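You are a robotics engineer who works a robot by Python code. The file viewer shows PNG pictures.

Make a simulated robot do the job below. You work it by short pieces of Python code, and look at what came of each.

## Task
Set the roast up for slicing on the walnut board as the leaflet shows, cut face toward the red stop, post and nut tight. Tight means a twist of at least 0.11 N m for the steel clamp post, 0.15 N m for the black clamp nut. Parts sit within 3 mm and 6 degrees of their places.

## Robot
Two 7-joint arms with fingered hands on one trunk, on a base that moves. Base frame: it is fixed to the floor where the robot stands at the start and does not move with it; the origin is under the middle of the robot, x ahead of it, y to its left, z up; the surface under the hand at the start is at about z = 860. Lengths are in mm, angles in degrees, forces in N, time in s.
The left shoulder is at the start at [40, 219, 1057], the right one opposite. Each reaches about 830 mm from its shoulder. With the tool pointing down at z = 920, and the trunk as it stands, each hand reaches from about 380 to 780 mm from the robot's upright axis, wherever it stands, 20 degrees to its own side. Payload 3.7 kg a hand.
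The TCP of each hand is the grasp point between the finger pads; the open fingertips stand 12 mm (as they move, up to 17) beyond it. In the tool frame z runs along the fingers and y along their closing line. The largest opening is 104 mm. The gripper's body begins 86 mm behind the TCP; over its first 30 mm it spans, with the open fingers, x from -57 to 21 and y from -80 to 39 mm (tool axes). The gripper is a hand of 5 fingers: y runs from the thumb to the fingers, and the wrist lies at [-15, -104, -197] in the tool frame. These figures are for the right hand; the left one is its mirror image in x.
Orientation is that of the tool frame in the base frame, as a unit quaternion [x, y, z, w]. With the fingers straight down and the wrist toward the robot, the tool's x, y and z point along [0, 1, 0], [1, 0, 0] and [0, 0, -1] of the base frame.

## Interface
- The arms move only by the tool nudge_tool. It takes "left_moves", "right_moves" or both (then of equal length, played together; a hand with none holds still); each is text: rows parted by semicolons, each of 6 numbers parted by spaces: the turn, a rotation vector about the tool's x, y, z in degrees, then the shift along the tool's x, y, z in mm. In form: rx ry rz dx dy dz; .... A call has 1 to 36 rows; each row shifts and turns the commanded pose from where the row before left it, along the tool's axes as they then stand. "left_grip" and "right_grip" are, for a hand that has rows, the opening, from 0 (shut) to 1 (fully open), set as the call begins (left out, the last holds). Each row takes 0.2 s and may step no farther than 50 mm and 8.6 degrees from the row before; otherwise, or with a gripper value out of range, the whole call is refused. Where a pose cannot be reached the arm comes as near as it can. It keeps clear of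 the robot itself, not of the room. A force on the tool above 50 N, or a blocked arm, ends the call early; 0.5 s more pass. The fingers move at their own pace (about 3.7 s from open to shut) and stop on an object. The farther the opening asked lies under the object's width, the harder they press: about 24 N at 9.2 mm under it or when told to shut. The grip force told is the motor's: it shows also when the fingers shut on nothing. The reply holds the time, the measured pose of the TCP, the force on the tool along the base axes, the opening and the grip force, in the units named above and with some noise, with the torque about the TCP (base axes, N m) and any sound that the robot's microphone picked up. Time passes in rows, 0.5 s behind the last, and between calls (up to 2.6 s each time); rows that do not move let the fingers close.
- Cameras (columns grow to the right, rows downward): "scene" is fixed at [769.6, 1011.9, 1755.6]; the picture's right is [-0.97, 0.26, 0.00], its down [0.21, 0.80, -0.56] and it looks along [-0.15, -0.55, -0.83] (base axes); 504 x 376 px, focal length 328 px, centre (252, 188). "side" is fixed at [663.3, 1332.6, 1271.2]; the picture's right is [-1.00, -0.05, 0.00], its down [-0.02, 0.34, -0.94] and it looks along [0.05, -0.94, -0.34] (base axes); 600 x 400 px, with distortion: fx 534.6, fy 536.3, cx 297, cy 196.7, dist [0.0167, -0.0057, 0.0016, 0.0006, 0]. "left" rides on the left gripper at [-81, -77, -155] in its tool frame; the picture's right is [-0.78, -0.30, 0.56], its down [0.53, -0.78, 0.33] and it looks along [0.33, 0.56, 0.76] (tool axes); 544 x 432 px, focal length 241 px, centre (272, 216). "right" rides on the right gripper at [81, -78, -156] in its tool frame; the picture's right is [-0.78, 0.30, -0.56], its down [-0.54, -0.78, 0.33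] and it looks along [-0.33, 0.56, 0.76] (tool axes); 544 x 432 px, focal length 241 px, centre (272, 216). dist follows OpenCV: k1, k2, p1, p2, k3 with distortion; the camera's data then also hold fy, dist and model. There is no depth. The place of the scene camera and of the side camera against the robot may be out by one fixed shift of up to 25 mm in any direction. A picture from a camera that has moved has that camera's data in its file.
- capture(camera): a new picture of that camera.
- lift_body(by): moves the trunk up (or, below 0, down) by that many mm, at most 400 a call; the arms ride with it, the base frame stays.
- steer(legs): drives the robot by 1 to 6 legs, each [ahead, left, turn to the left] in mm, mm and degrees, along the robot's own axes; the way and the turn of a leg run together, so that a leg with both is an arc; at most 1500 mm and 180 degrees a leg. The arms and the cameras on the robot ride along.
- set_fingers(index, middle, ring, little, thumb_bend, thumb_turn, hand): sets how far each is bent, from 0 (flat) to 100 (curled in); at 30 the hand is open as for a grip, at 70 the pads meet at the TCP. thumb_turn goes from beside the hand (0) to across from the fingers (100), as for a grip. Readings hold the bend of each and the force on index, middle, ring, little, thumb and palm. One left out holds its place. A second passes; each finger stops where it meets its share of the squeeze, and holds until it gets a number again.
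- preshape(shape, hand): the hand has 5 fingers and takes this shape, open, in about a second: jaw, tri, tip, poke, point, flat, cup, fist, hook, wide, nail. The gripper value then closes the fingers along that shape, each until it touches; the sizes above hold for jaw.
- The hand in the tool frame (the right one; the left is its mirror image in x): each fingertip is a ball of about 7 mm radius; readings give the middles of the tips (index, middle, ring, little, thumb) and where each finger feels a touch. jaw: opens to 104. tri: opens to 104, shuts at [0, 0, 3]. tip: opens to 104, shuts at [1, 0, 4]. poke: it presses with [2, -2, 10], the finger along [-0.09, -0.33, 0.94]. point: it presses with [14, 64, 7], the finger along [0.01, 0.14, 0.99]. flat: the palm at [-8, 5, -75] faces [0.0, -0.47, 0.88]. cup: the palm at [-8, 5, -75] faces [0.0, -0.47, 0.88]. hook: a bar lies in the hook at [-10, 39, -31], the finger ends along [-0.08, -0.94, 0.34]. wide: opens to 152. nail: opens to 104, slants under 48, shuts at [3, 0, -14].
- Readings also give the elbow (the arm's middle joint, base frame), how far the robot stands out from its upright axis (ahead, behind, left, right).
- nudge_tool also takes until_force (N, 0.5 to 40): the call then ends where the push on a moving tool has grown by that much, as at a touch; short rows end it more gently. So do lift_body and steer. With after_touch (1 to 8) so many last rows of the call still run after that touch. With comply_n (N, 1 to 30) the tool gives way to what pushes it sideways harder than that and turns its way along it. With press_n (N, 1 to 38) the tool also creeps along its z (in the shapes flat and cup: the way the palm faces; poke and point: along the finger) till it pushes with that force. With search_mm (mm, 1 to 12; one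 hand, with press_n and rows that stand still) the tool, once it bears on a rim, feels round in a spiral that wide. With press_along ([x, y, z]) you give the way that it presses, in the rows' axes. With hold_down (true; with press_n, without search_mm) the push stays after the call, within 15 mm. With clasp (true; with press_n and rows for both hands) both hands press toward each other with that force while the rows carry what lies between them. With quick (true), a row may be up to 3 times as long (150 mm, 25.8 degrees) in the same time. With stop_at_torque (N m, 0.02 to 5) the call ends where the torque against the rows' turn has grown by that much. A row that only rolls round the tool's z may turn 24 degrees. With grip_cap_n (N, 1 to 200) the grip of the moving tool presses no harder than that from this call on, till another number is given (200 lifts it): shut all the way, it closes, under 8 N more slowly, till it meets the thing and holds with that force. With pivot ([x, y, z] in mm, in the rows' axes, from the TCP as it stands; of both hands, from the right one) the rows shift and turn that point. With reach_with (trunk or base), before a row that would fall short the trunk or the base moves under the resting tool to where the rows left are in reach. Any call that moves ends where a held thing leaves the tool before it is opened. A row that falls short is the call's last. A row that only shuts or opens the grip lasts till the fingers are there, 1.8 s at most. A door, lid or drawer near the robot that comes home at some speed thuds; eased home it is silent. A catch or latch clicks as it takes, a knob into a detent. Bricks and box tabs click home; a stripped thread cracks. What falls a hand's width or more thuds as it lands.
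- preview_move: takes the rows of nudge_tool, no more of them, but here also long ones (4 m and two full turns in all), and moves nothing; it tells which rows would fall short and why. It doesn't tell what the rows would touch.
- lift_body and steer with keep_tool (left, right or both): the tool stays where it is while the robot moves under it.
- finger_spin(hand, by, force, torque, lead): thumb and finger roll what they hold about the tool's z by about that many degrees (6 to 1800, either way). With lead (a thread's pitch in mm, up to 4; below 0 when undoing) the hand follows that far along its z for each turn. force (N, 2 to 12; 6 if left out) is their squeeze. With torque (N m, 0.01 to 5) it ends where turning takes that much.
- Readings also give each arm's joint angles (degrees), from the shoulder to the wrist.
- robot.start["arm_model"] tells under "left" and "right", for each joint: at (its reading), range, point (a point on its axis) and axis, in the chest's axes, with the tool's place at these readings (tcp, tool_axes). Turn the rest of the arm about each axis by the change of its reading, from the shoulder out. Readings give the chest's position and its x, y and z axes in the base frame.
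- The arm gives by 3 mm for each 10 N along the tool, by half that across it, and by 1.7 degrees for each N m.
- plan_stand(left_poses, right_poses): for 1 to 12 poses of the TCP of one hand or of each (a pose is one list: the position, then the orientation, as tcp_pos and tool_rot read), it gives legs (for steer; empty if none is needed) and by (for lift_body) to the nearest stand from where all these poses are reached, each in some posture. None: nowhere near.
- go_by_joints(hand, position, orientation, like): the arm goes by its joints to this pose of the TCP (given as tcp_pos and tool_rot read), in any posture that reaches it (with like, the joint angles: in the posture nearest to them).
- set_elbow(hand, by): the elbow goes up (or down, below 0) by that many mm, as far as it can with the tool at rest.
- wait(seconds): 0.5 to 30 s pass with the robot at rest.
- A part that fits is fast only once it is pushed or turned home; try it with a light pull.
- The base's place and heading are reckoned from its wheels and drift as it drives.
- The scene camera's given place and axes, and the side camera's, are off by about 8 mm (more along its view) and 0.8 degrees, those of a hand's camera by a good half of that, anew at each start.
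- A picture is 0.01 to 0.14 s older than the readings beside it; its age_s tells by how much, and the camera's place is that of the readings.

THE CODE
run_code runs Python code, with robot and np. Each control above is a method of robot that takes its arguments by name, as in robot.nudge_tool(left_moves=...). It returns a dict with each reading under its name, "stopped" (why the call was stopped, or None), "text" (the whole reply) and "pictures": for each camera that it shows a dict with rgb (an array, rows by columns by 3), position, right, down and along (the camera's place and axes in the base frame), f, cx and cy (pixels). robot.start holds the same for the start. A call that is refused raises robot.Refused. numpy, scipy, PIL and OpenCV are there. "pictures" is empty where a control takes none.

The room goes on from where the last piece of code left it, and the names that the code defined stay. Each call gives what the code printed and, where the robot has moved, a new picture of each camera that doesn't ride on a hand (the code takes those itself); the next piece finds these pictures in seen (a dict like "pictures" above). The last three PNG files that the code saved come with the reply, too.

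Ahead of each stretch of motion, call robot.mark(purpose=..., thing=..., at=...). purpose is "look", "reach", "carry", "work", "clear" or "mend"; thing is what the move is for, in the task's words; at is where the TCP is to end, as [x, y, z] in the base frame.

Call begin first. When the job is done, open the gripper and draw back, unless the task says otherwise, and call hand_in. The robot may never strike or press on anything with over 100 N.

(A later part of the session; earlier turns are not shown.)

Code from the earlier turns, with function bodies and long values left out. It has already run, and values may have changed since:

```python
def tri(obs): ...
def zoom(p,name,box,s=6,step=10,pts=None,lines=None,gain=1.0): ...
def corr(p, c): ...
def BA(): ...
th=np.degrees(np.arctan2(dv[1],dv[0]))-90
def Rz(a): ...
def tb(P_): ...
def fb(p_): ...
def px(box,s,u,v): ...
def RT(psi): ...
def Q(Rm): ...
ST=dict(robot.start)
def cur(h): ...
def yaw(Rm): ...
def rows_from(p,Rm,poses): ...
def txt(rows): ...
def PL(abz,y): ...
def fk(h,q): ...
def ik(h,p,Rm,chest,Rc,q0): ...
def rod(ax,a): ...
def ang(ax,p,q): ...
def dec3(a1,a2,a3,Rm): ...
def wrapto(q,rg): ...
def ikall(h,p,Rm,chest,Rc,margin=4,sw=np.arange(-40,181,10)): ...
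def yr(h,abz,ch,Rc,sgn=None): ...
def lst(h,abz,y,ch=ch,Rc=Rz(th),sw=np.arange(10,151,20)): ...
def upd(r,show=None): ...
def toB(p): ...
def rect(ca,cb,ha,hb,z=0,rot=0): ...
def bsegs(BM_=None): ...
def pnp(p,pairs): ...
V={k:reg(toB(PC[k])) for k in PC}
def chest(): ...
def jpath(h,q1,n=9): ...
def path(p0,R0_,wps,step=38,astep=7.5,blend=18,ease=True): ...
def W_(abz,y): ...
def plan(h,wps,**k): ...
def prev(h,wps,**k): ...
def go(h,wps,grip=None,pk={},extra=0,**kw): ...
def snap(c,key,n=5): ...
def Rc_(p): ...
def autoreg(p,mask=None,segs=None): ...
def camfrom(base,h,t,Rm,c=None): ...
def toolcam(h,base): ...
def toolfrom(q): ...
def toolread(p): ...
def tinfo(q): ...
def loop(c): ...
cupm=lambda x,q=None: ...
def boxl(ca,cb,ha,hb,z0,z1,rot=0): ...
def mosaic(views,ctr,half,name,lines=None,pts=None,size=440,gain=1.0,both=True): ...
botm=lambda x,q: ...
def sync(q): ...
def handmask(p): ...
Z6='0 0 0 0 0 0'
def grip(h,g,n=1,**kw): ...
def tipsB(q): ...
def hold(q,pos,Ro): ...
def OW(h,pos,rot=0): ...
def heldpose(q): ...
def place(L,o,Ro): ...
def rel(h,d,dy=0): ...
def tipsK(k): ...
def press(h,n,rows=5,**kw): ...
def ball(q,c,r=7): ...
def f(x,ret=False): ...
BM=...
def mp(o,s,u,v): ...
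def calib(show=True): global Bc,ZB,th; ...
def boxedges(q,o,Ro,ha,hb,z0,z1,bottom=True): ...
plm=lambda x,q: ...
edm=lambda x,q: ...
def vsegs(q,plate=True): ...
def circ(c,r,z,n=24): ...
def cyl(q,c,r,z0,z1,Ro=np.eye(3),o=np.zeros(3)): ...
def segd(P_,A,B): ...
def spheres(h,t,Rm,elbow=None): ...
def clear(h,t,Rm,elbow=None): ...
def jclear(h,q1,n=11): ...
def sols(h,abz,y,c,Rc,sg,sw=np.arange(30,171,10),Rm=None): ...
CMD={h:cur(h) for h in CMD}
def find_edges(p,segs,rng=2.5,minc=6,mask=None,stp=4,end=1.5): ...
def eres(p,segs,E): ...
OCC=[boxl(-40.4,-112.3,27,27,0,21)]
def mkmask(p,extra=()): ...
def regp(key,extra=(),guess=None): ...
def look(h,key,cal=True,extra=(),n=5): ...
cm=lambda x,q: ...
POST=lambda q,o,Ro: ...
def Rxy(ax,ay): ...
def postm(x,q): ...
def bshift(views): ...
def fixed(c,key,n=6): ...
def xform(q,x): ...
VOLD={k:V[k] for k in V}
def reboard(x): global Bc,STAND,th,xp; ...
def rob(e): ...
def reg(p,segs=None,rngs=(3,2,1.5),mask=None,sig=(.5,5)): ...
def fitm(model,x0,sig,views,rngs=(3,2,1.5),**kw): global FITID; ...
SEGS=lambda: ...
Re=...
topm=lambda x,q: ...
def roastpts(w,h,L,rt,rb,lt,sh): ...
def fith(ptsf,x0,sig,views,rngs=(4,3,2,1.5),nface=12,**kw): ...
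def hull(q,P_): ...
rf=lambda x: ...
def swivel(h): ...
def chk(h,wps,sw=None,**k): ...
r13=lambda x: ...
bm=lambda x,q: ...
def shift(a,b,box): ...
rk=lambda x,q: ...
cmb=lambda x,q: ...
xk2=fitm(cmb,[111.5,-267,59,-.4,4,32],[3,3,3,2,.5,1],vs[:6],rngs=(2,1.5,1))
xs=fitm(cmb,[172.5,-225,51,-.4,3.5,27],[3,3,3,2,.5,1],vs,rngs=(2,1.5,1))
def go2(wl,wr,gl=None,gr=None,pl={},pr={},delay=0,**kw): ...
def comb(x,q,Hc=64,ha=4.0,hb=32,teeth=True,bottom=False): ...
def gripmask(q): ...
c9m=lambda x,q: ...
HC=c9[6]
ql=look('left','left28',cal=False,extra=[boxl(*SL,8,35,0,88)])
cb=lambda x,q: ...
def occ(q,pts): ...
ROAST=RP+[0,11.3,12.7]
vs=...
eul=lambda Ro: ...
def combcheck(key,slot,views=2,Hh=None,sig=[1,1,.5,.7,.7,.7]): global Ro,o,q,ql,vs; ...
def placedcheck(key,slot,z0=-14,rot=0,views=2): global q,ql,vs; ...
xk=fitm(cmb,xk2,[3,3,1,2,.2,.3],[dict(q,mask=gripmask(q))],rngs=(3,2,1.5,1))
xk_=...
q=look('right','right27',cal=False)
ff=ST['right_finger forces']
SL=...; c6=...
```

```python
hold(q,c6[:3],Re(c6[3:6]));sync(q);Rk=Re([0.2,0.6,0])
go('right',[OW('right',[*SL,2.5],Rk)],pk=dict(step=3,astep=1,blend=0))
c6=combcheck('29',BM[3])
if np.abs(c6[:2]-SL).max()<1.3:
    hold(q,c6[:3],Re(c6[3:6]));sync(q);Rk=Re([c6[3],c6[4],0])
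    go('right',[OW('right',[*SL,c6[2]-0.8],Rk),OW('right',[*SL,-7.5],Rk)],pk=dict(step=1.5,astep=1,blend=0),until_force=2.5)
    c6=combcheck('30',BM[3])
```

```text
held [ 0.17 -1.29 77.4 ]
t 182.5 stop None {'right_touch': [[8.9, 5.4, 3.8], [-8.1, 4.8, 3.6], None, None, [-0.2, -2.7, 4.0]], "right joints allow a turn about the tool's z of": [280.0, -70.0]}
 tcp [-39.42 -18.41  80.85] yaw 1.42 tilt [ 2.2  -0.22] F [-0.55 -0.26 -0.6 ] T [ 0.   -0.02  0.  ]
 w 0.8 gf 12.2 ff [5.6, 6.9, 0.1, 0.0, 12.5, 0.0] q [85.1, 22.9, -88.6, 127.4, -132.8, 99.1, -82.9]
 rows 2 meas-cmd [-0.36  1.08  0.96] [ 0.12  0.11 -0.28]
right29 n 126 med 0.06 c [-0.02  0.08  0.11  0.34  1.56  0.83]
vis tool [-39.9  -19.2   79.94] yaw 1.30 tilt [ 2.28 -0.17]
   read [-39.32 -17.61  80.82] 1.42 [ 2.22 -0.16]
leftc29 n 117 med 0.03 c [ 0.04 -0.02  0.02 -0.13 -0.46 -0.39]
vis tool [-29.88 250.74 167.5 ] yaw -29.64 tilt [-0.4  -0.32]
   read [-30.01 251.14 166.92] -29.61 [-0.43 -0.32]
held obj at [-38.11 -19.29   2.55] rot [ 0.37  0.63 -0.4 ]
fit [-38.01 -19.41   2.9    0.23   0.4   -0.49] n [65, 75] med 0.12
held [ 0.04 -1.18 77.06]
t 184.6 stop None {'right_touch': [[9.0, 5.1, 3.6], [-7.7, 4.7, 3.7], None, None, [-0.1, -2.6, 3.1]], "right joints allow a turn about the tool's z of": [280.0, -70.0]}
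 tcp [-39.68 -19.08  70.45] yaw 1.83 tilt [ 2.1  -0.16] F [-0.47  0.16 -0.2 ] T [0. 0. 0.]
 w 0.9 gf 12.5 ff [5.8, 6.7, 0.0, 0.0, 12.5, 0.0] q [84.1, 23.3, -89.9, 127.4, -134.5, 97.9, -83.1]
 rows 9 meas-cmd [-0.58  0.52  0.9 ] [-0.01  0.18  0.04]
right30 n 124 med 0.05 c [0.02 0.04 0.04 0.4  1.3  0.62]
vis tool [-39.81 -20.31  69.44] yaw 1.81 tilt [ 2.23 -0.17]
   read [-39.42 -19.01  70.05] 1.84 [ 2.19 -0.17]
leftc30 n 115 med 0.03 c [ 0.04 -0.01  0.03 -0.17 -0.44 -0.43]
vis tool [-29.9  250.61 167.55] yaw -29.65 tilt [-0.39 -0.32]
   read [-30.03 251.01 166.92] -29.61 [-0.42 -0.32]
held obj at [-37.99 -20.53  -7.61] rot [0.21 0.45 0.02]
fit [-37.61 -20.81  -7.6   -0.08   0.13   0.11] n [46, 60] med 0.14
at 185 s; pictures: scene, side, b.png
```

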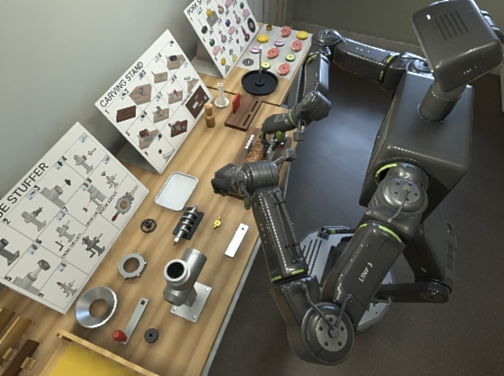

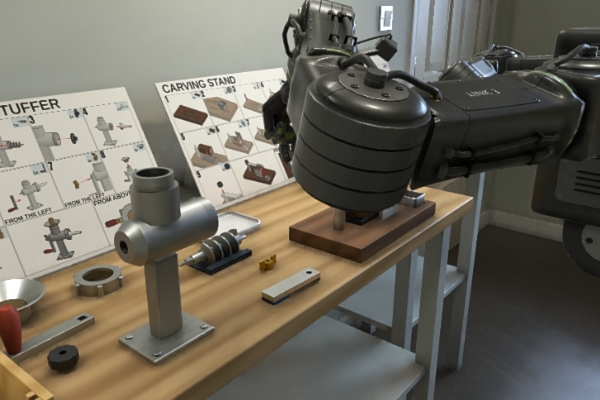

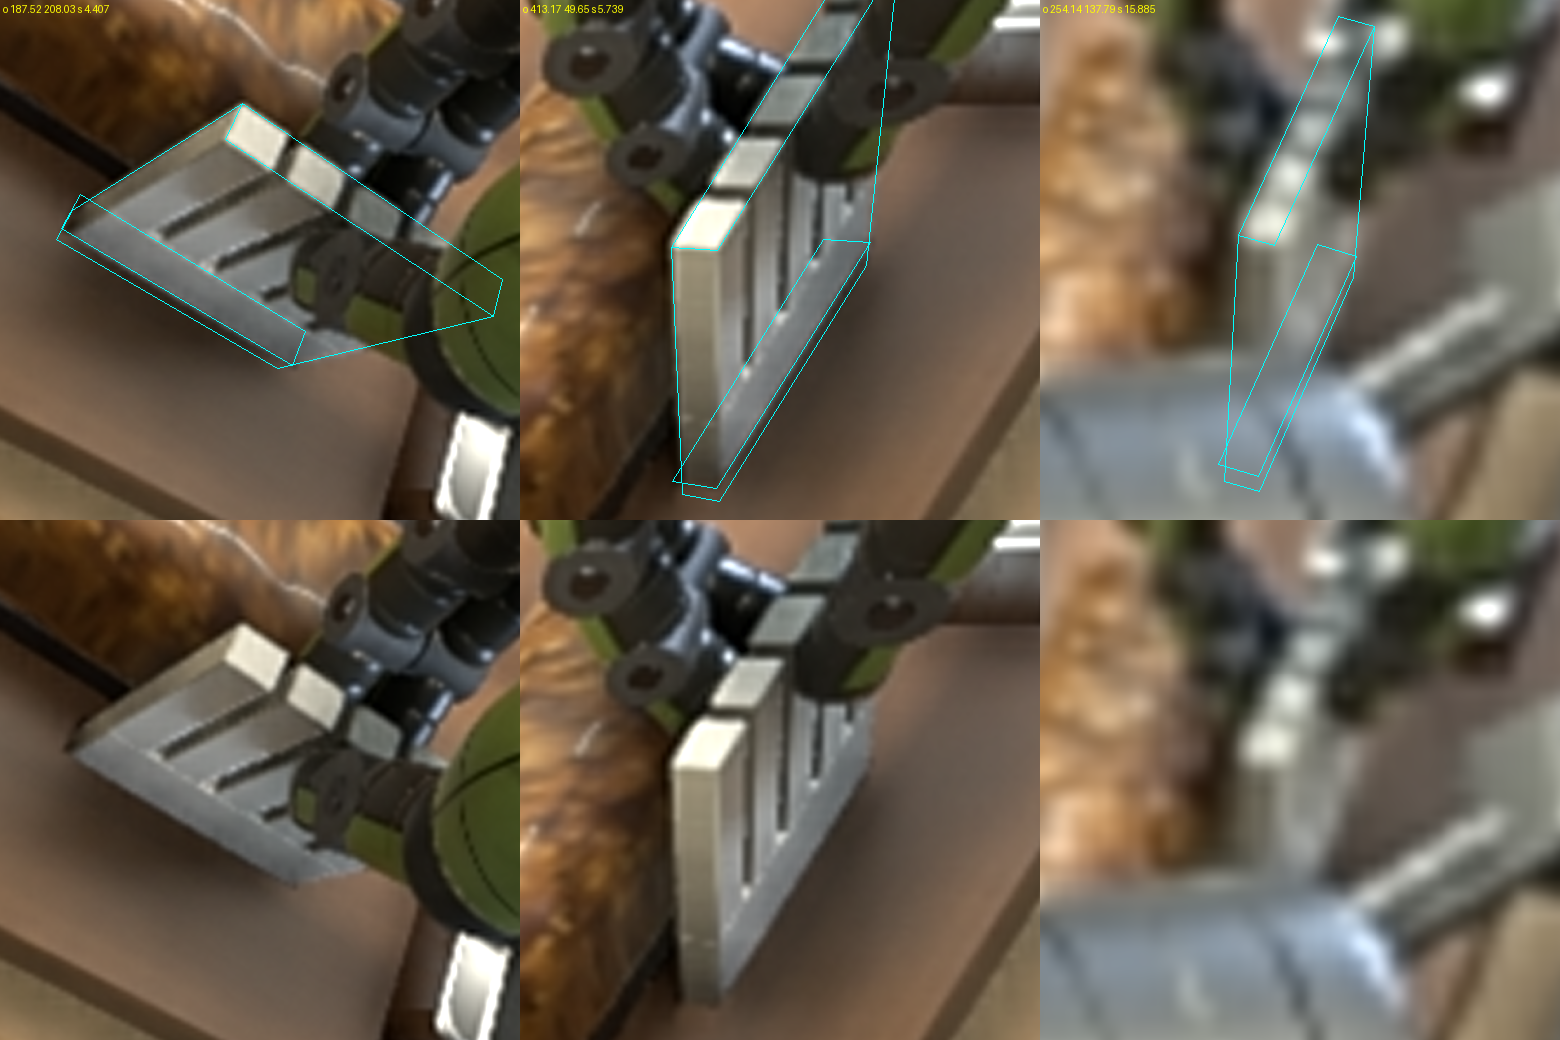

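```python
robot.mark(purpose='clear',thing='second guide comb',at=list(fb([-39,-20,73])))
upd(robot.nudge_tool(right_moves=Z6+'; 0 0 0 0 0 -1.5; 0 0 0 0 0 -2; '+Z6,right_grip=0.15),'right');CMD['right']=cur('right')
c6=placedcheck('31',BM[3])
sync(q);print(swivel('right'))
w1=[W_([-38,-22,104],0),W_([xs[0],xs[1],100],0),W_([xs[0],xs[1],74],0)]
r=robot.preview_move(right_moves=txt(rows_from(*CMD['right'],w1+[W_([xs[0],xs[1],47],0),W_([xs[0],xs[1],110],0),W_([60,-100,110],-90),W_([0,-68,110],-90),W_([0,-66,58],-90)])));print(r['text'])
c,Rc=chest()
for s_,q1,e in sols('right',[0,-66,80],-90,c,Rc,1): print(s_,np.round(q1),np.round(tb(e)))
print(spheres('left',tb(cur('left')[0]),Rz(th).T@cur('left')[1],tb(ST['left_elbow']))[0].round())
print(spheres('right',np.array([0,-66,110]),RT(-90))[0].round())
```

```text
t 186.2 stop None {"right joints allow a turn about the tool's z of": [280.0, -70.0]}
 tcp [-39.74 -19.    75.05] yaw 1.83 tilt [ 2.1  -0.42] F [-0.12  0.52  0.  ] T [0.01 0.02 0.04]
 w 15.0 gf 0.1 ff [0.1, 0.0, 0.1, 0.1, 0.0, 0.0] q [84.6, 23.3, -89.4, 127.3, -133.8, 98.0, -83.3]
right31 n 125 med 0.06 c [0.01 0.04 0.09 0.12 0.65 0.98]
vis tool [-39.12 -20.14  73.91] yaw 1.78 tilt [ 2.19 -0.33]
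   read [-39.33 -19.32  74.74] 1.85 [ 2.13 -0.35]
leftc31 n 121 med 0.04 c [ 0.04 -0.02  0.03 -0.1  -0.46 -0.41]
vis tool [-29.91 250.58 167.52] yaw -29.65 tilt [-0.39 -0.32]
   read [-30.03 251.   166.92] -29.61 [-0.43 -0.32]
fit [-37.   -20.17 -15.07   0.72   0.66   0.4 ] n [41, 56] med 0.20
86
every row is in reach
right fingertips at the last pose, as now bent (base frame): [[526.0, 261.0, 942.0], [511.0, 271.0, 942.0], [510.0, 299.0, 1002.0], [502.0, 306.0, 1008.0], [536.0, 292.0, 943.0]]
110 [ 102.    6. -107.   89.  -85.  111.  -13.] [ -94. -235.  351.]
120 [ 109.    3. -115.   89.  -78.  104.  -14.] [-101. -222.  382.]
130 [ 115.   -0. -123.   89.  -72.   97.  -16.] [-111. -205.  410.]
140 [ 120.   -4. -130.   89.  -65.   90.  -18.] [-124. -184.  435.]
150 [ 125.   -9. -137.   89.  -58.   84.  -22.] [-139. -160.  455.]
[[  14.  226.  167.]
 [ -73.  276.  168.]
 [  33.  250.  177.]
 [  18.  224.  207.]
 [  27.  259.  217.]
 [ -69.  273.  218.]
 [ -13.  259.  252.]
 [ -56.  284.  282.]
 [ -86.  302.  328.]
 [-111.  316.  365.]
 [-145.  220.  333.]
 [-159.  370.  347.]
 [-206.  424.  330.]
 [-253.  478.  312.]
 [-300.  531.  295.]]
[[   0. -116.  110.]
 [  -0.  -16.  110.]
 [ -30. -121.  120.]
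 [   0. -121.  150.]
 [ -35. -111.  160.]
 [  -0.  -21.  160.]
 [ -15.  -76.  195.]
 [ -15.  -26.  225.]
 [ -15.    9.  270.]
 [ -15.   38.  307.]
 [  85.   19.  275.]]
at 186 s; pictures: scene, side, b.png
```

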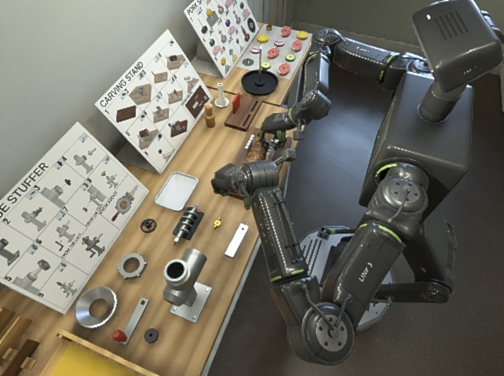

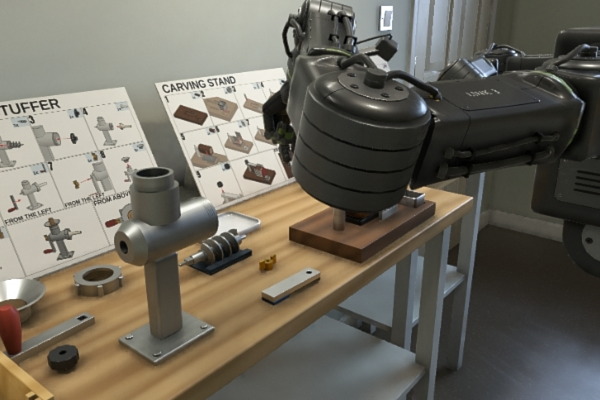

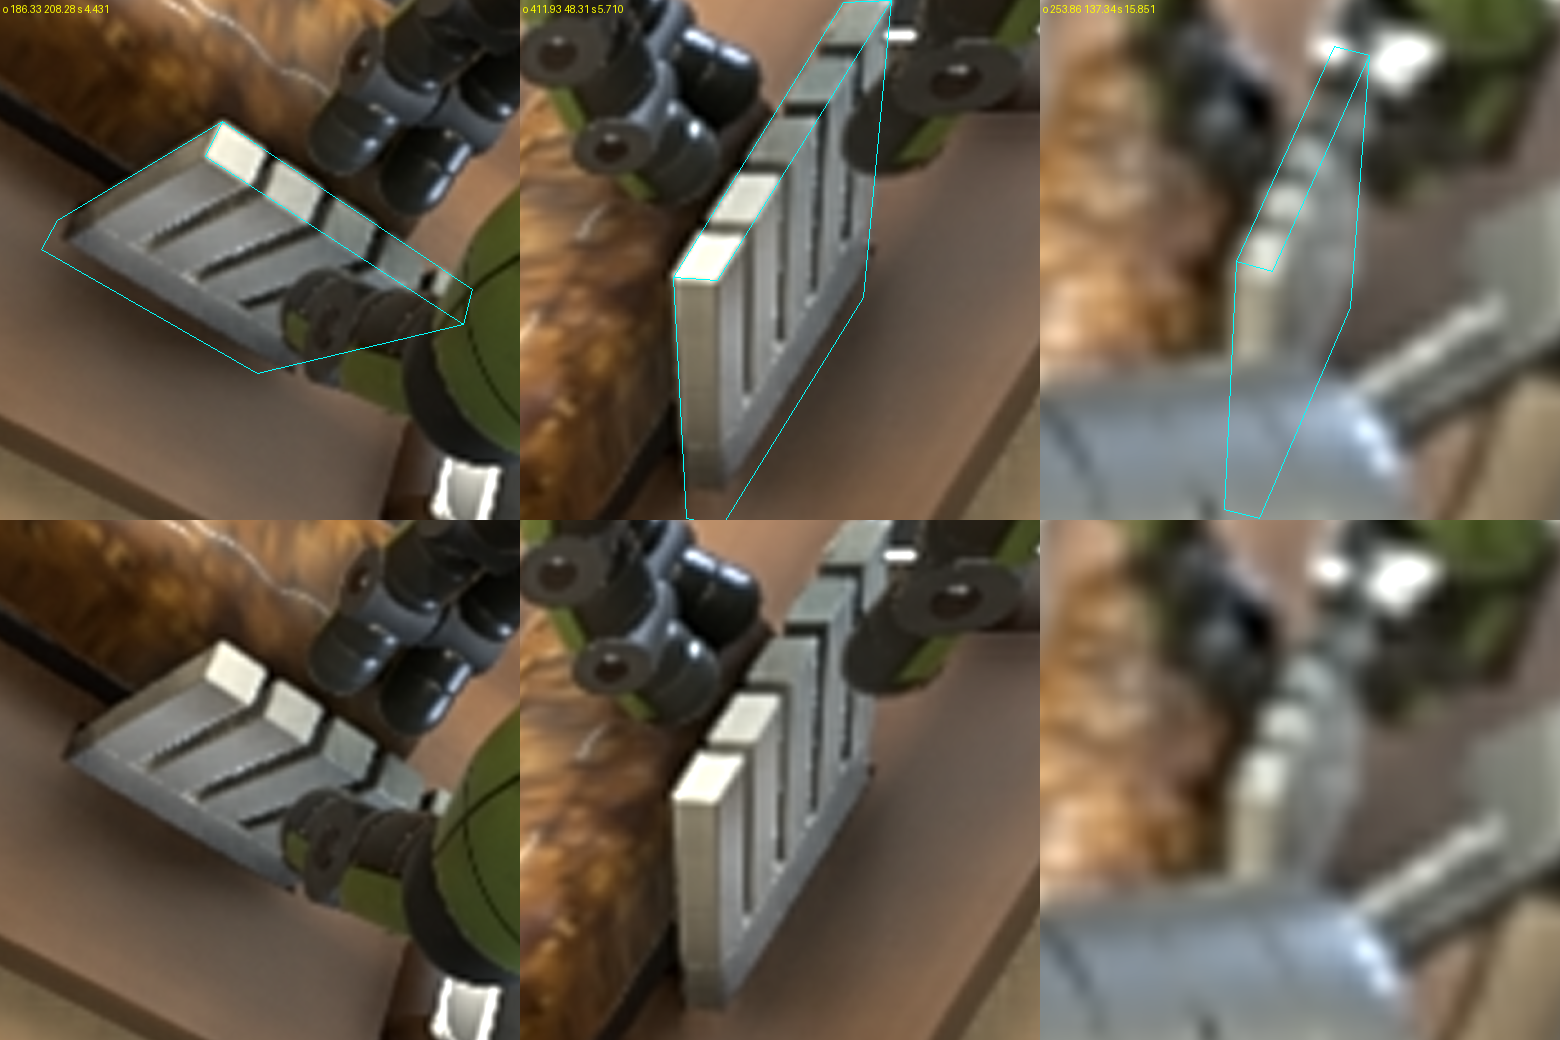

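```python
OCC.append(boxl(*BM[3,:2],7,35,0,67))
robot.mark(purpose='reach',thing='red stop',at=list(fb([xs[0],xs[1],47])))
go('right',w1,pk=dict(step=32,blend=8))
q=look('right','right32',cal=False)
xk=fitm(cmb,xs,[3,3,1,2,.2,.3],[dict(q,mask=gripmask(q))],rngs=(4,3,2,1.5,1))
mosaic([q],[*xk[:2],35],65,'a.png',lambda q:list(cmb(xk,q)),size=500,both=False)
if np.linalg.norm(xk[:2]-xs[:2])<4:
    sync(q);g=[xk[0]-1.2,xk[1]]
    go('right',[W_([*g,63],0),W_([*g,46.5],0)],grip=0.22,pk=dict(step=9,blend=3))
    q=look('right','right33',cal=False)
    xk_=fitm(cmb,xk,[3,3,.5,2,.2,.3],[q],rngs=(3,2,1.5,1))
    mosaic([q],[*xk[:2],35],65,'b.png',lambda q:list(cmb(xk_,q))+[ball(q,tipsB(V['right33'])[i]) for i in(0,1,4)],size=500,both=False)
```

```text
t 189.3 stop None {"right joints allow a turn about the tool's z of": [110.0, -20.0]}
 tcp [ 171.3  -222.82   76.15] yaw 0.64 tilt [-0.05 -0.1 ] F [-0.11  0.16  0.4 ] T [ 0.03 -0.01  0.04]
 w 14.8 gf 0.0 ff [0.1, 0.0, 0.0, 0.1, 0.0, 0.1] q [84.1, 42.8, -83.9, 86.9, -120.7, 64.8, -133.0]
 rows 13 meas-cmd [-0.12  3.15  2.15] [-0.1   0.05  0.64]
right32 n 49 med 0.07 c [-0.02  0.09  0.04  1.27 -0.2   1.05]
vis tool [ 172.72 -224.37   75.84] yaw 0.53 tilt [ 0.07 -0.18]
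   read [ 171.56 -222.9    75.71] 0.61 [ 0.02 -0.13]
fit [ 171.98 -225.93   50.56   -0.78    3.77   27.33] n [21] med 0.04
t 190.6 stop None {"right joints allow a turn about the tool's z of": [110.0, -20.0]}
 tcp [ 171.44 -226.     45.95] yaw 0.13 tilt [ 0.05 -0.15] F [ 0.16  0.11 -0.1 ] T [-0.    0.02  0.01]
 w 20.7 gf 0.0 ff [0.0, 0.0, 0.1, 0.1, 0.0, 0.1] q [81.2, 42.9, -85.0, 86.8, -123.5, 62.2, -131.0]
 rows 5 meas-cmd [ 0.66 -0.07 -0.55] [-0.15 -0.05  0.13]
right33 n 48 med 0.09 c [-0.06  0.03  0.02  0.34  0.87 -0.2 ]
vis tool [ 170.92 -225.79   46.1 ] yaw 0.04 tilt [ 0.03 -0.17]
   read [ 171.76 -224.97   46.04] 0.10 [ 0.05 -0.14]
fit [ 172.2  -226.1    50.57   -1.19    3.76   27.34] n [25] med 0.09
at 191 s; pictures: scene, side, a.png, b.png
```

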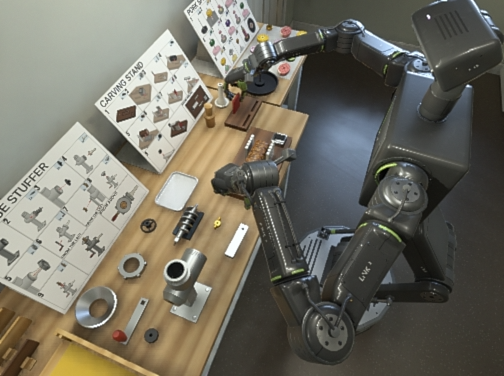

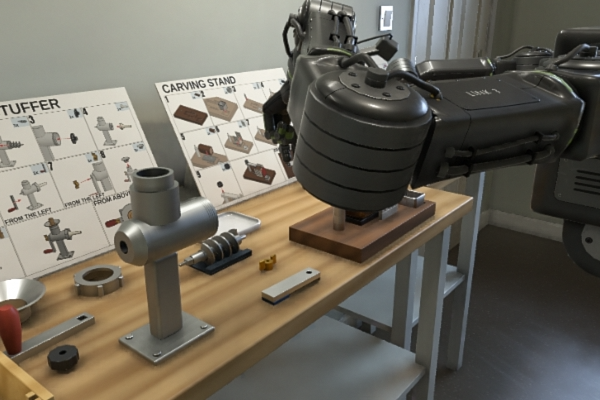

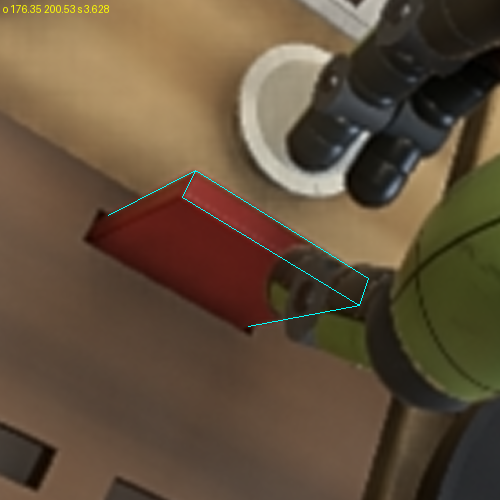

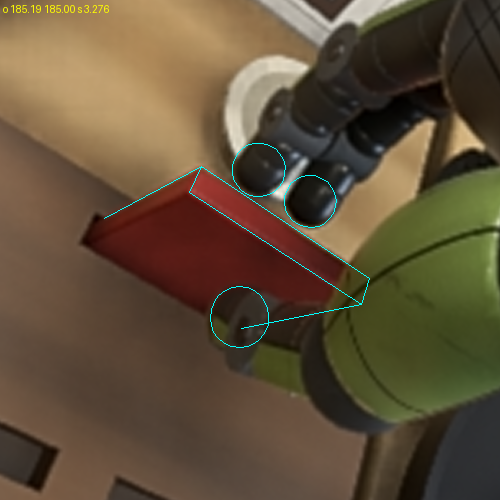

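```python
grip('right',0.0,2,grip_cap_n=12)
q=look('right','right34',cal=False)
c6=fitm(lambda x,q:comb(x,q,56,3.76,27.33),[xk_[0],xk_[1],50.6,0,0,-1],[3,1,.3,.5,2,2],[q],rngs=(3,2,1.5,1))
ff=ST['right_finger forces'];HS=73.5
if min(ff[0],ff[1],ff[4])>2:
    Ro=Re(c6[3:]);b0=c6[:3]-Ro[:,2]*HS;hold(q,b0,Ro);sync(q);SL=BM[4,:2]
    robot.mark(purpose='carry',thing='red stop',at=list(OW('right',[*SL,-7],-90)[0]))
    w=[OW('right',b0+Ro[:,2]*25,Ro),OW('right',b0+Ro[:,2]*56,Ro),OW('right',[4,-74,36],-90),OW('right',[*SL,8],-90)]
    r=prev('right',w,step=28,astep=7,blend=6)
    if 'every row' in r['text']:
        go('right',w,pk=dict(step=28,astep=7,blend=6),extra=2)
        ex_=[boxl(*SL,32,9,0,88)]
        q=look('right','right35',extra=ex_);ql=look('left','leftc35',cal=False,extra=ex_);o,Ro=heldpose(q)
        s9=lambda x,q:boxedges(q,x[:3],Re(x[3:6]),x[7],x[8],0,x[6])
        vs=[dict(q,mask=gripmask(q)|occ(q,[ROAST,np.concatenate(OCC[-2])])),dict(ql,mask=occ(ql,[ROAST,np.concatenate(OCC[-1])])),fixed('scene','scene36')]
        c9=fitm(s9,[*o,*eul(Ro),HS,3.76,27.33],[2,2,1,1.5,1.5,1.5,1,.2,.3],vs[:2],rngs=(3,2,1.5,1),stp=3)
        mosaic(vs,o+[0,0,36],55,'b.png',lambda q:list(s9(c9,q))+[rect(*BM[4])],size=520,gain=1.4)
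        zoom(q,'a.png',(0,0,544,432),2,step=40,lines=list(SEGS()))
```

```text
t 192.3 stop None {'left_mean force': [-0.19, 0.02, -0.23], 'right_mean force': [0.03, 0.09, 0.35], 'right_touch': [[8.8, 4.5, 4.3], [-8.8, 6.3, 4.2], None, None, [0.0, -3.2, 3.2]], "right joints allow a turn about the tool's z of": [110.0, -20.0]}
 tcp [ 171.3  -225.98   45.85] yaw 0.13 tilt [ 0.05 -0.15] F [-0.12 -1.06  0.1 ] T [-0.02 -0.01 -0.05]
 w 0.9 gf 11.4 ff [6.9, 5.3, 0.1, 0.0, 12.1, 0.0] q [81.2, 42.9, -85.0, 86.9, -123.6, 62.2, -131.0]
 tips [[9.0, 8.6, 4.2], [-8.7, 9.6, 3.9], [-25.0, -6.3, -62.6], [-36.1, -7.1, -67.8], [-0.3, -8.2, 3.0]]
right34 n 49 med 0.07 c [-0.06  0.03  0.03  0.34  0.82 -0.18]
vis tool [ 170.81 -225.72   46.01] yaw 0.04 tilt [ 0.03 -0.17]
   read [ 171.6  -224.91   45.95] 0.10 [ 0.06 -0.15]
fit [ 173.04 -226.71   50.63   -0.08    0.91    1.47] n [26] med 0.07
held [-0.92  1.02 68.88]
every row is in reach
t 196.5 stop None {'left_mean force': [-0.5, 0.1, 0.07], 'right_mean force': [0.36, 0.59, -0.31], 'right_touch': [[9.2, 3.7, 3.6], [-7.9, 4.8, 3.1], None, None, [-0.1, -2.2, 2.9]], "right joints allow a turn about the tool's z of": [210.0, -140.0]}
 tcp [  0.04 -63.46  78.85] yaw -91.56 tilt [-0.18 -1.01] F [ 0.11 -0.16 -0.3 ] T [-0.02 -0.    0.01]
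 w 1.3 gf 12.1 ff [6.3, 6.4, 0.1, 0.1, 12.6, 0.1] q [104.9, 3.8, -111.2, 87.9, -80.9, 108.2, -11.6]
 rows 20 meas-cmd [-1.01  0.3   2.  ] [-0.07  0.08 -0.12]
right35 n 98 med 0.05 c [ 0.02 -0.    0.11 -1.18 -0.91  0.61]
vis tool [  1.79 -64.07  77.82] yaw -91.65 tilt [-0.09 -1.03]
   read [  0.52 -63.29  78.67] -91.58 [-0.16 -0.98]
leftc35 n 108 med 0.03 c [ 0.06 -0.01  0.01 -0.25 -0.54 -0.6 ]
vis tool [-29.85 250.61 167.45] yaw -29.66 tilt [-0.39 -0.34]
   read [-29.98 251.1  166.62] -29.61 [-0.43 -0.32]
held obj at [  0.74 -66.31   8.97] rot [  0.    -0.09 -90.22]
fit [  1.05 -65.5    9.63  -0.57   0.31 -89.11  74.06   3.8   27.26] n [41, 34] med 0.10
at 197 s; pictures: scene, side, b.png, a.png
```

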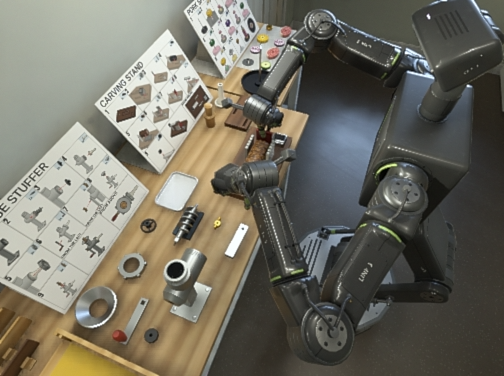

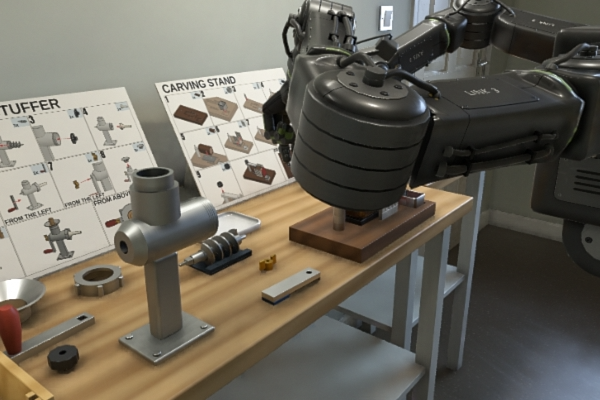

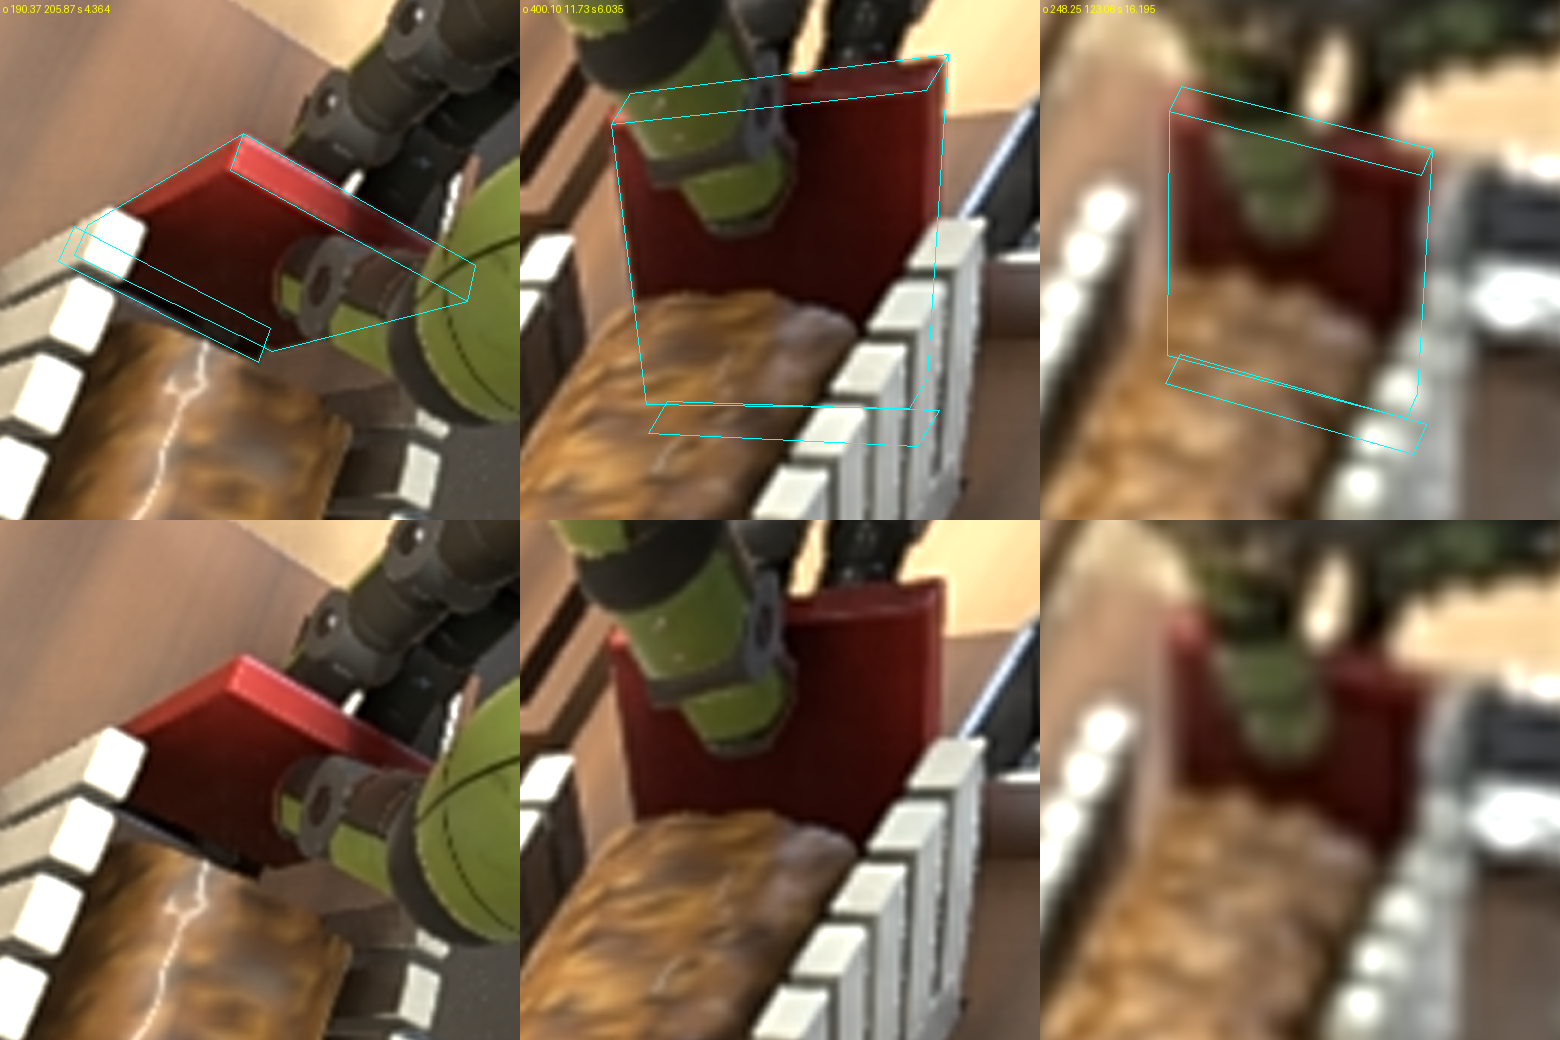

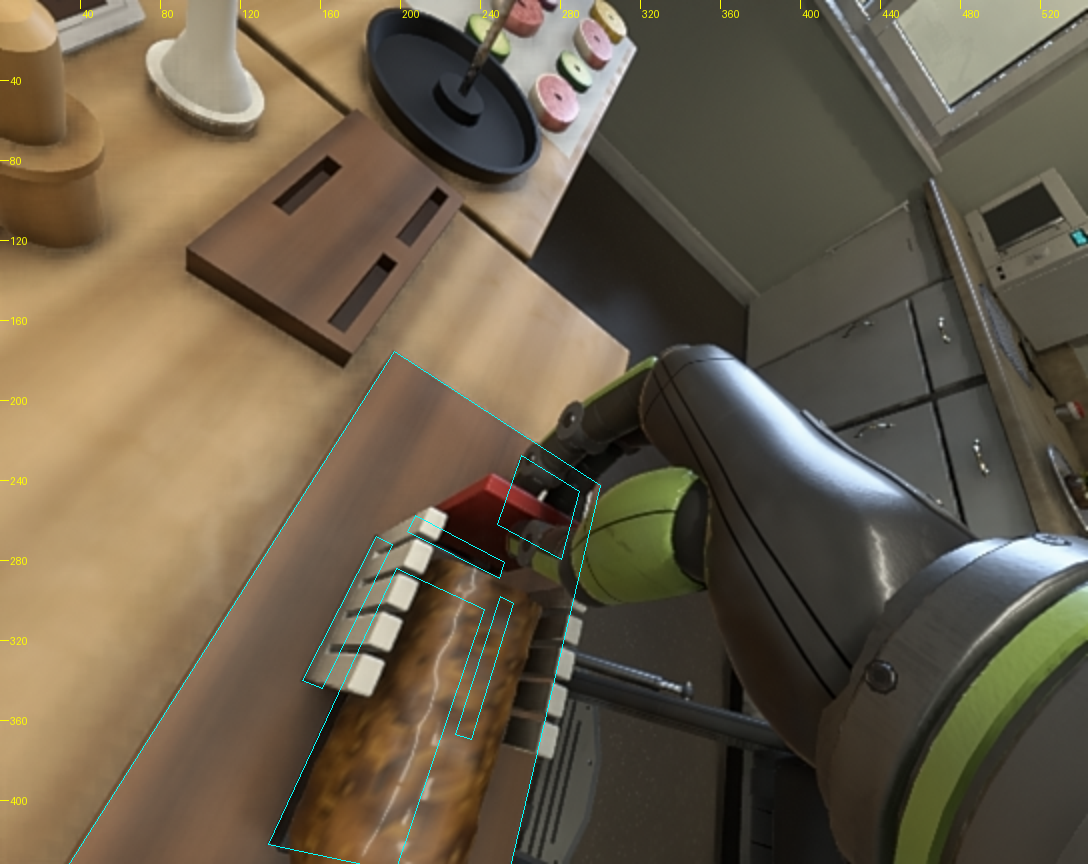

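```python
HS=c9[6];sb=lambda x,q:boxedges(q,x[:3],Re(x[3:6]),3.8,27.26,0,HS)
def stopcheck(key,x0=None,sig=[1,1,.5,.7,.7,.7],rngs=(2,1.5,1)):
    global q,ql,vs
    q=look('right','right'+key,extra=ex_,cal=False);ql=look('left','leftc'+key,cal=False,extra=ex_);o,Ro=heldpose(q)
    vs=[dict(q,mask=gripmask(q)|occ(q,[ROAST,np.concatenate(OCC[-2])])),dict(ql,mask=occ(ql,[ROAST,np.concatenate(OCC[-1])]))]
    c6=fitm(sb,[*o,*eul(Ro)] if x0 is None else x0,sig,vs,rngs=rngs,stp=3)
    mosaic(vs,[*SL,40],55,'b.png',lambda q:list(sb(c6,q))+[rect(*BM[4])],size=520,gain=1.4)
    return c6
hold(q,c9[:3],Re(c9[3:6]));sync(q)
go('right',[OW('right',[*SL,3],-90)],pk=dict(step=3,astep=1,blend=0))
c6=stopcheck('36')
if np.abs(c6[:2]-SL).max()<1.3:
    hold(q,c6[:3],Re(c6[3:6]));sync(q);Rk=Re([c6[3],c6[4],-90])
    go('right',[OW('right',[*SL,c6[2]-0.8],Rk),OW('right',[*SL,-7],Rk)],pk=dict(step=1.5,astep=1,blend=0),until_force=2.5)
    c6=stopcheck('37')
```

```text
held [-0.63  0.22 68.21]
t 197.5 stop None {'right_touch': [[9.1, 4.7, 4.2], [-7.6, 5.8, 3.5], None, None, [0.1, -3.1, 2.3]], "right joints allow a turn about the tool's z of": [200.0, -140.0]}
 tcp [ -0.59 -62.56  70.75] yaw -92.65 tilt [ 0.14 -0.91] F [0.11 0.2  0.7 ] T [0.03 0.02 0.03]
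 w 1.3 gf 11.9 ff [6.2, 6.4, 0.1, 0.0, 12.6, 0.1] q [106.9, 2.5, -114.9, 87.8, -78.1, 104.8, -10.8]
 rows 4 meas-cmd [-0.68  1.56 -0.44] [ 0.43  0.31 -0.1 ]
right36 n 97 med 0.05 c [ 0.11 -0.03  0.08 -1.23 -1.26  1.62]
vis tool [  0.44 -64.15  69.35] yaw -92.66 tilt [ 0.21 -1.04]
   read [ -0.85 -62.26  70.83] -92.67 [ 0.12 -0.94]
leftc36 n 108 med 0.03 c [ 0.06 -0.01  0.01 -0.26 -0.52 -0.73]
vis tool [-29.7  250.66 167.66] yaw -29.65 tilt [-0.38 -0.34]
   read [-29.75 251.14 166.73] -29.60 [-0.42 -0.32]
held obj at [  0.05 -65.59   1.15] rot [ -0.24   0.29 -90.11]
fit [  0.06 -65.24   1.81  -0.54   0.35 -89.88] n [37, 30] med 0.12
held [-0.63 -0.11 67.54]
t 199.3 stop None {'right_touch': [[9.5, 3.9, 4.2], [-7.6, 4.8, 3.6], None, None, [-0.1, -3.4, 2.7]], "right joints allow a turn about the tool's z of": [200.0, -140.0]}
 tcp [ -1.45 -63.77  62.45] yaw -92.65 tilt [ 0.14 -0.91] F [ 0.24  0.53 -0.6 ] T [ 0.   -0.02 -0.03]
 w 1.3 gf 12.2 ff [6.4, 6.4, 0.1, 0.0, 12.7, 0.0] q [105.9, 2.3, -115.4, 87.7, -78.8, 104.1, -10.5]
 rows 8 meas-cmd [-1.83  1.04  1.92] [0.13 0.07 0.13]
right37 n 96 med 0.06 c [ 0.1  -0.04  0.11 -1.87 -1.09  2.01]
vis tool [  0.46 -65.3   59.45] yaw -92.67 tilt [ 0.21 -1.03]
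   read [ -1.15 -63.54  61.7 ] -92.65 [ 0.09 -0.94]
leftc37 n 110 med 0.04 c [ 0.06 -0.01  0.01 -0.16 -0.46 -0.7 ]
vis tool [-29.87 250.8  167.51] yaw -29.65 tilt [-0.39 -0.34]
   read [-29.84 251.25 166.67] -29.61 [-0.42 -0.32]
held obj at [  0.08 -66.38  -8.08] rot [ -0.54   0.36 -89.89]
fit [  0.27 -66.06  -7.66  -0.52   0.36 -89.82] n [32, 24] med 0.10
at 199 s; pictures: scene, side, b.png
```

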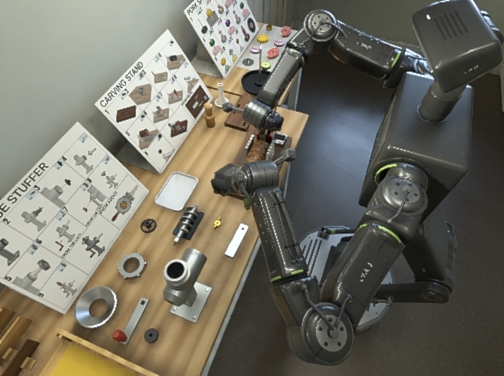

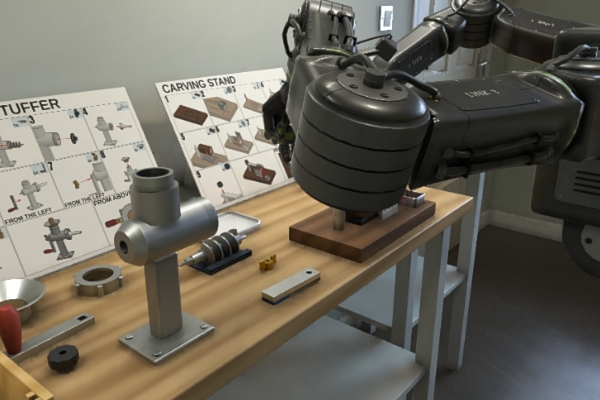

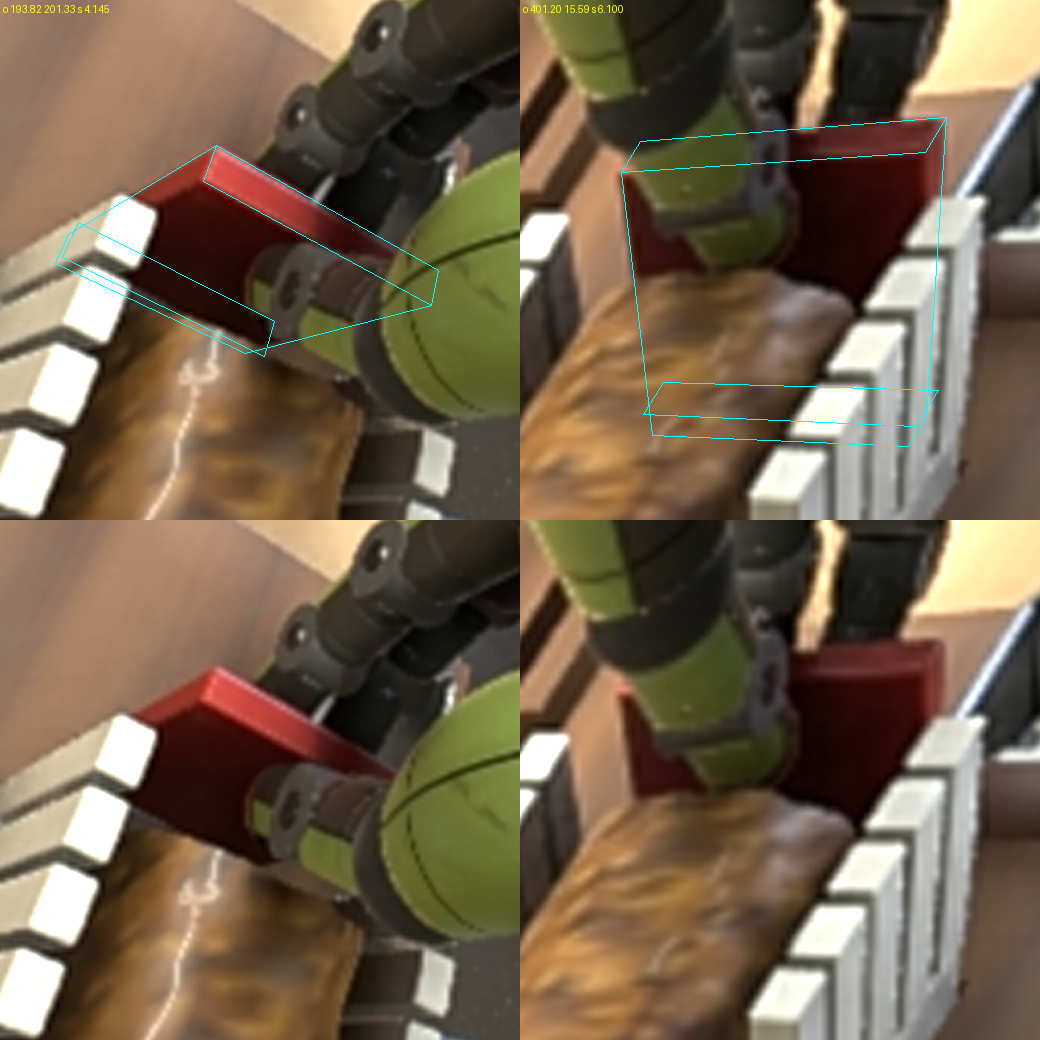

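```python
robot.mark(purpose='clear',thing='red stop',at=list(fb([0,-67,64])))
upd(robot.nudge_tool(right_moves=Z6+'; 0 0 0 0 0.5 -1.5; 0 0 0 0 1 -2; '+Z6,right_grip=0.14),'right');CMD['right']=cur('right')
c6=stopcheck('38',[*SL,-14,0,0,-90],[.7,.5,6,1,1.5,.7],(4,3,2,1.5,1));qr=q
sd0,sc0=VOLD['side0'],VOLD['scene0']
print('nut top',tri([(sd0,*px((0,80),4,251,1089)),(sc0,*px((70,160),5,403,876))]))
print('knob top',tri([(sd0,*px((0,80),4,22,906)),(sc0,*px((70,160),5,228,873)),(V['left13'],74,191)]))
print('barrel rear',tri([(sd0,*px((0,80),4,494,668)),(sc0,*px((70,160),5,500,712))]))
print('hopper top',tri([(sd0,*px((0,80),4,611,370)),(sc0,*px((70,160),5,527,551))]))
print('mouth',tri([(V['left26'],387/2,768/2),(VOLD['left1'],660/2,484/2),(VOLD['left2'],708/2,516/2)]))
print('bar hole',tri([(V['left26'],712/2,582/2),(VOLD['left4'],854/2,720/2),(sd0,*px((160,120),4,596,609))]))
mosaic([sd0,sc0],[57,612,-20],40,'a.png',lambda q:cyl(q,[60,612],16,-30,-12),size=500,gain=1.8)
```

```text
t 201.0 stop None {'right_touch': [None, None, None, None, [0.1, -26.1, 0.3]], "right joints allow a turn about the tool's z of": [200.0, -140.0]}
 tcp [ -1.14 -64.4   65.65] yaw -92.65 tilt [ 0.14 -0.91] F [ 0.62 -0.54 -0.1 ] T [-0.02  0.01  0.  ]
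 w 14.5 gf 0.0 ff [0.0, 0.1, 0.0, 0.0, 0.5, 0.0] q [106.3, 2.7, -115.2, 88.1, -78.6, 104.3, -10.6]
right38 n 94 med 0.05 c [ 0.11 -0.03  0.11 -1.54 -1.07  2.29]
vis tool [  0.18 -66.74  63.25] yaw -92.65 tilt [ 0.23 -1.  ]
   read [ -1.03 -64.73  65.5 ] -92.63 [ 0.12 -0.89]
leftc38 n 110 med 0.04 c [ 0.05 -0.01  0.   -0.14 -0.45 -0.66]
vis tool [-29.88 250.83 167.45] yaw -29.62 tilt [-0.39 -0.34]
   read [-29.84 251.26 166.67] -29.60 [-0.43 -0.32]
held obj at [ -0.18 -67.78  -4.28] rot [ -0.52   0.39 -89.87]
fit [  0.22 -65.88 -15.86  -0.24   0.69 -90.27] n [23, 21] med 0.08
nut top (array([ 61.65, 612.21,  -9.92]), [array([ 0.5, -0.1]), array([-0.2,  0.2])])
knob top (array([122.39, 642.76,  41.83]), [array([1.5, 2.8]), array([ 0.1, -0.3]), array([-1.2, -1.2])])
barrel rear (array([ 12.68, 544.97, 120.48]), [array([-0.2,  0. ]), array([ 0.1, -0. ])])
hopper top (array([  8.71, 495.87, 201.85]), [array([ 0.6, -0. ]), array([-0.3,  0.2])])
mouth (array([ 11.87, 424.58, 119.78]), [array([-1.1, -1.5]), array([1.6, 1.5]), array([-0.9, -0.2])])
bar hole (array([-43.77, 251.1 , -14.24]), [array([-0.,  0.]), array([0.1, 0. ]), array([-0., -0.])])
at 201 s; pictures: scene, side, b.png, a.png
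```

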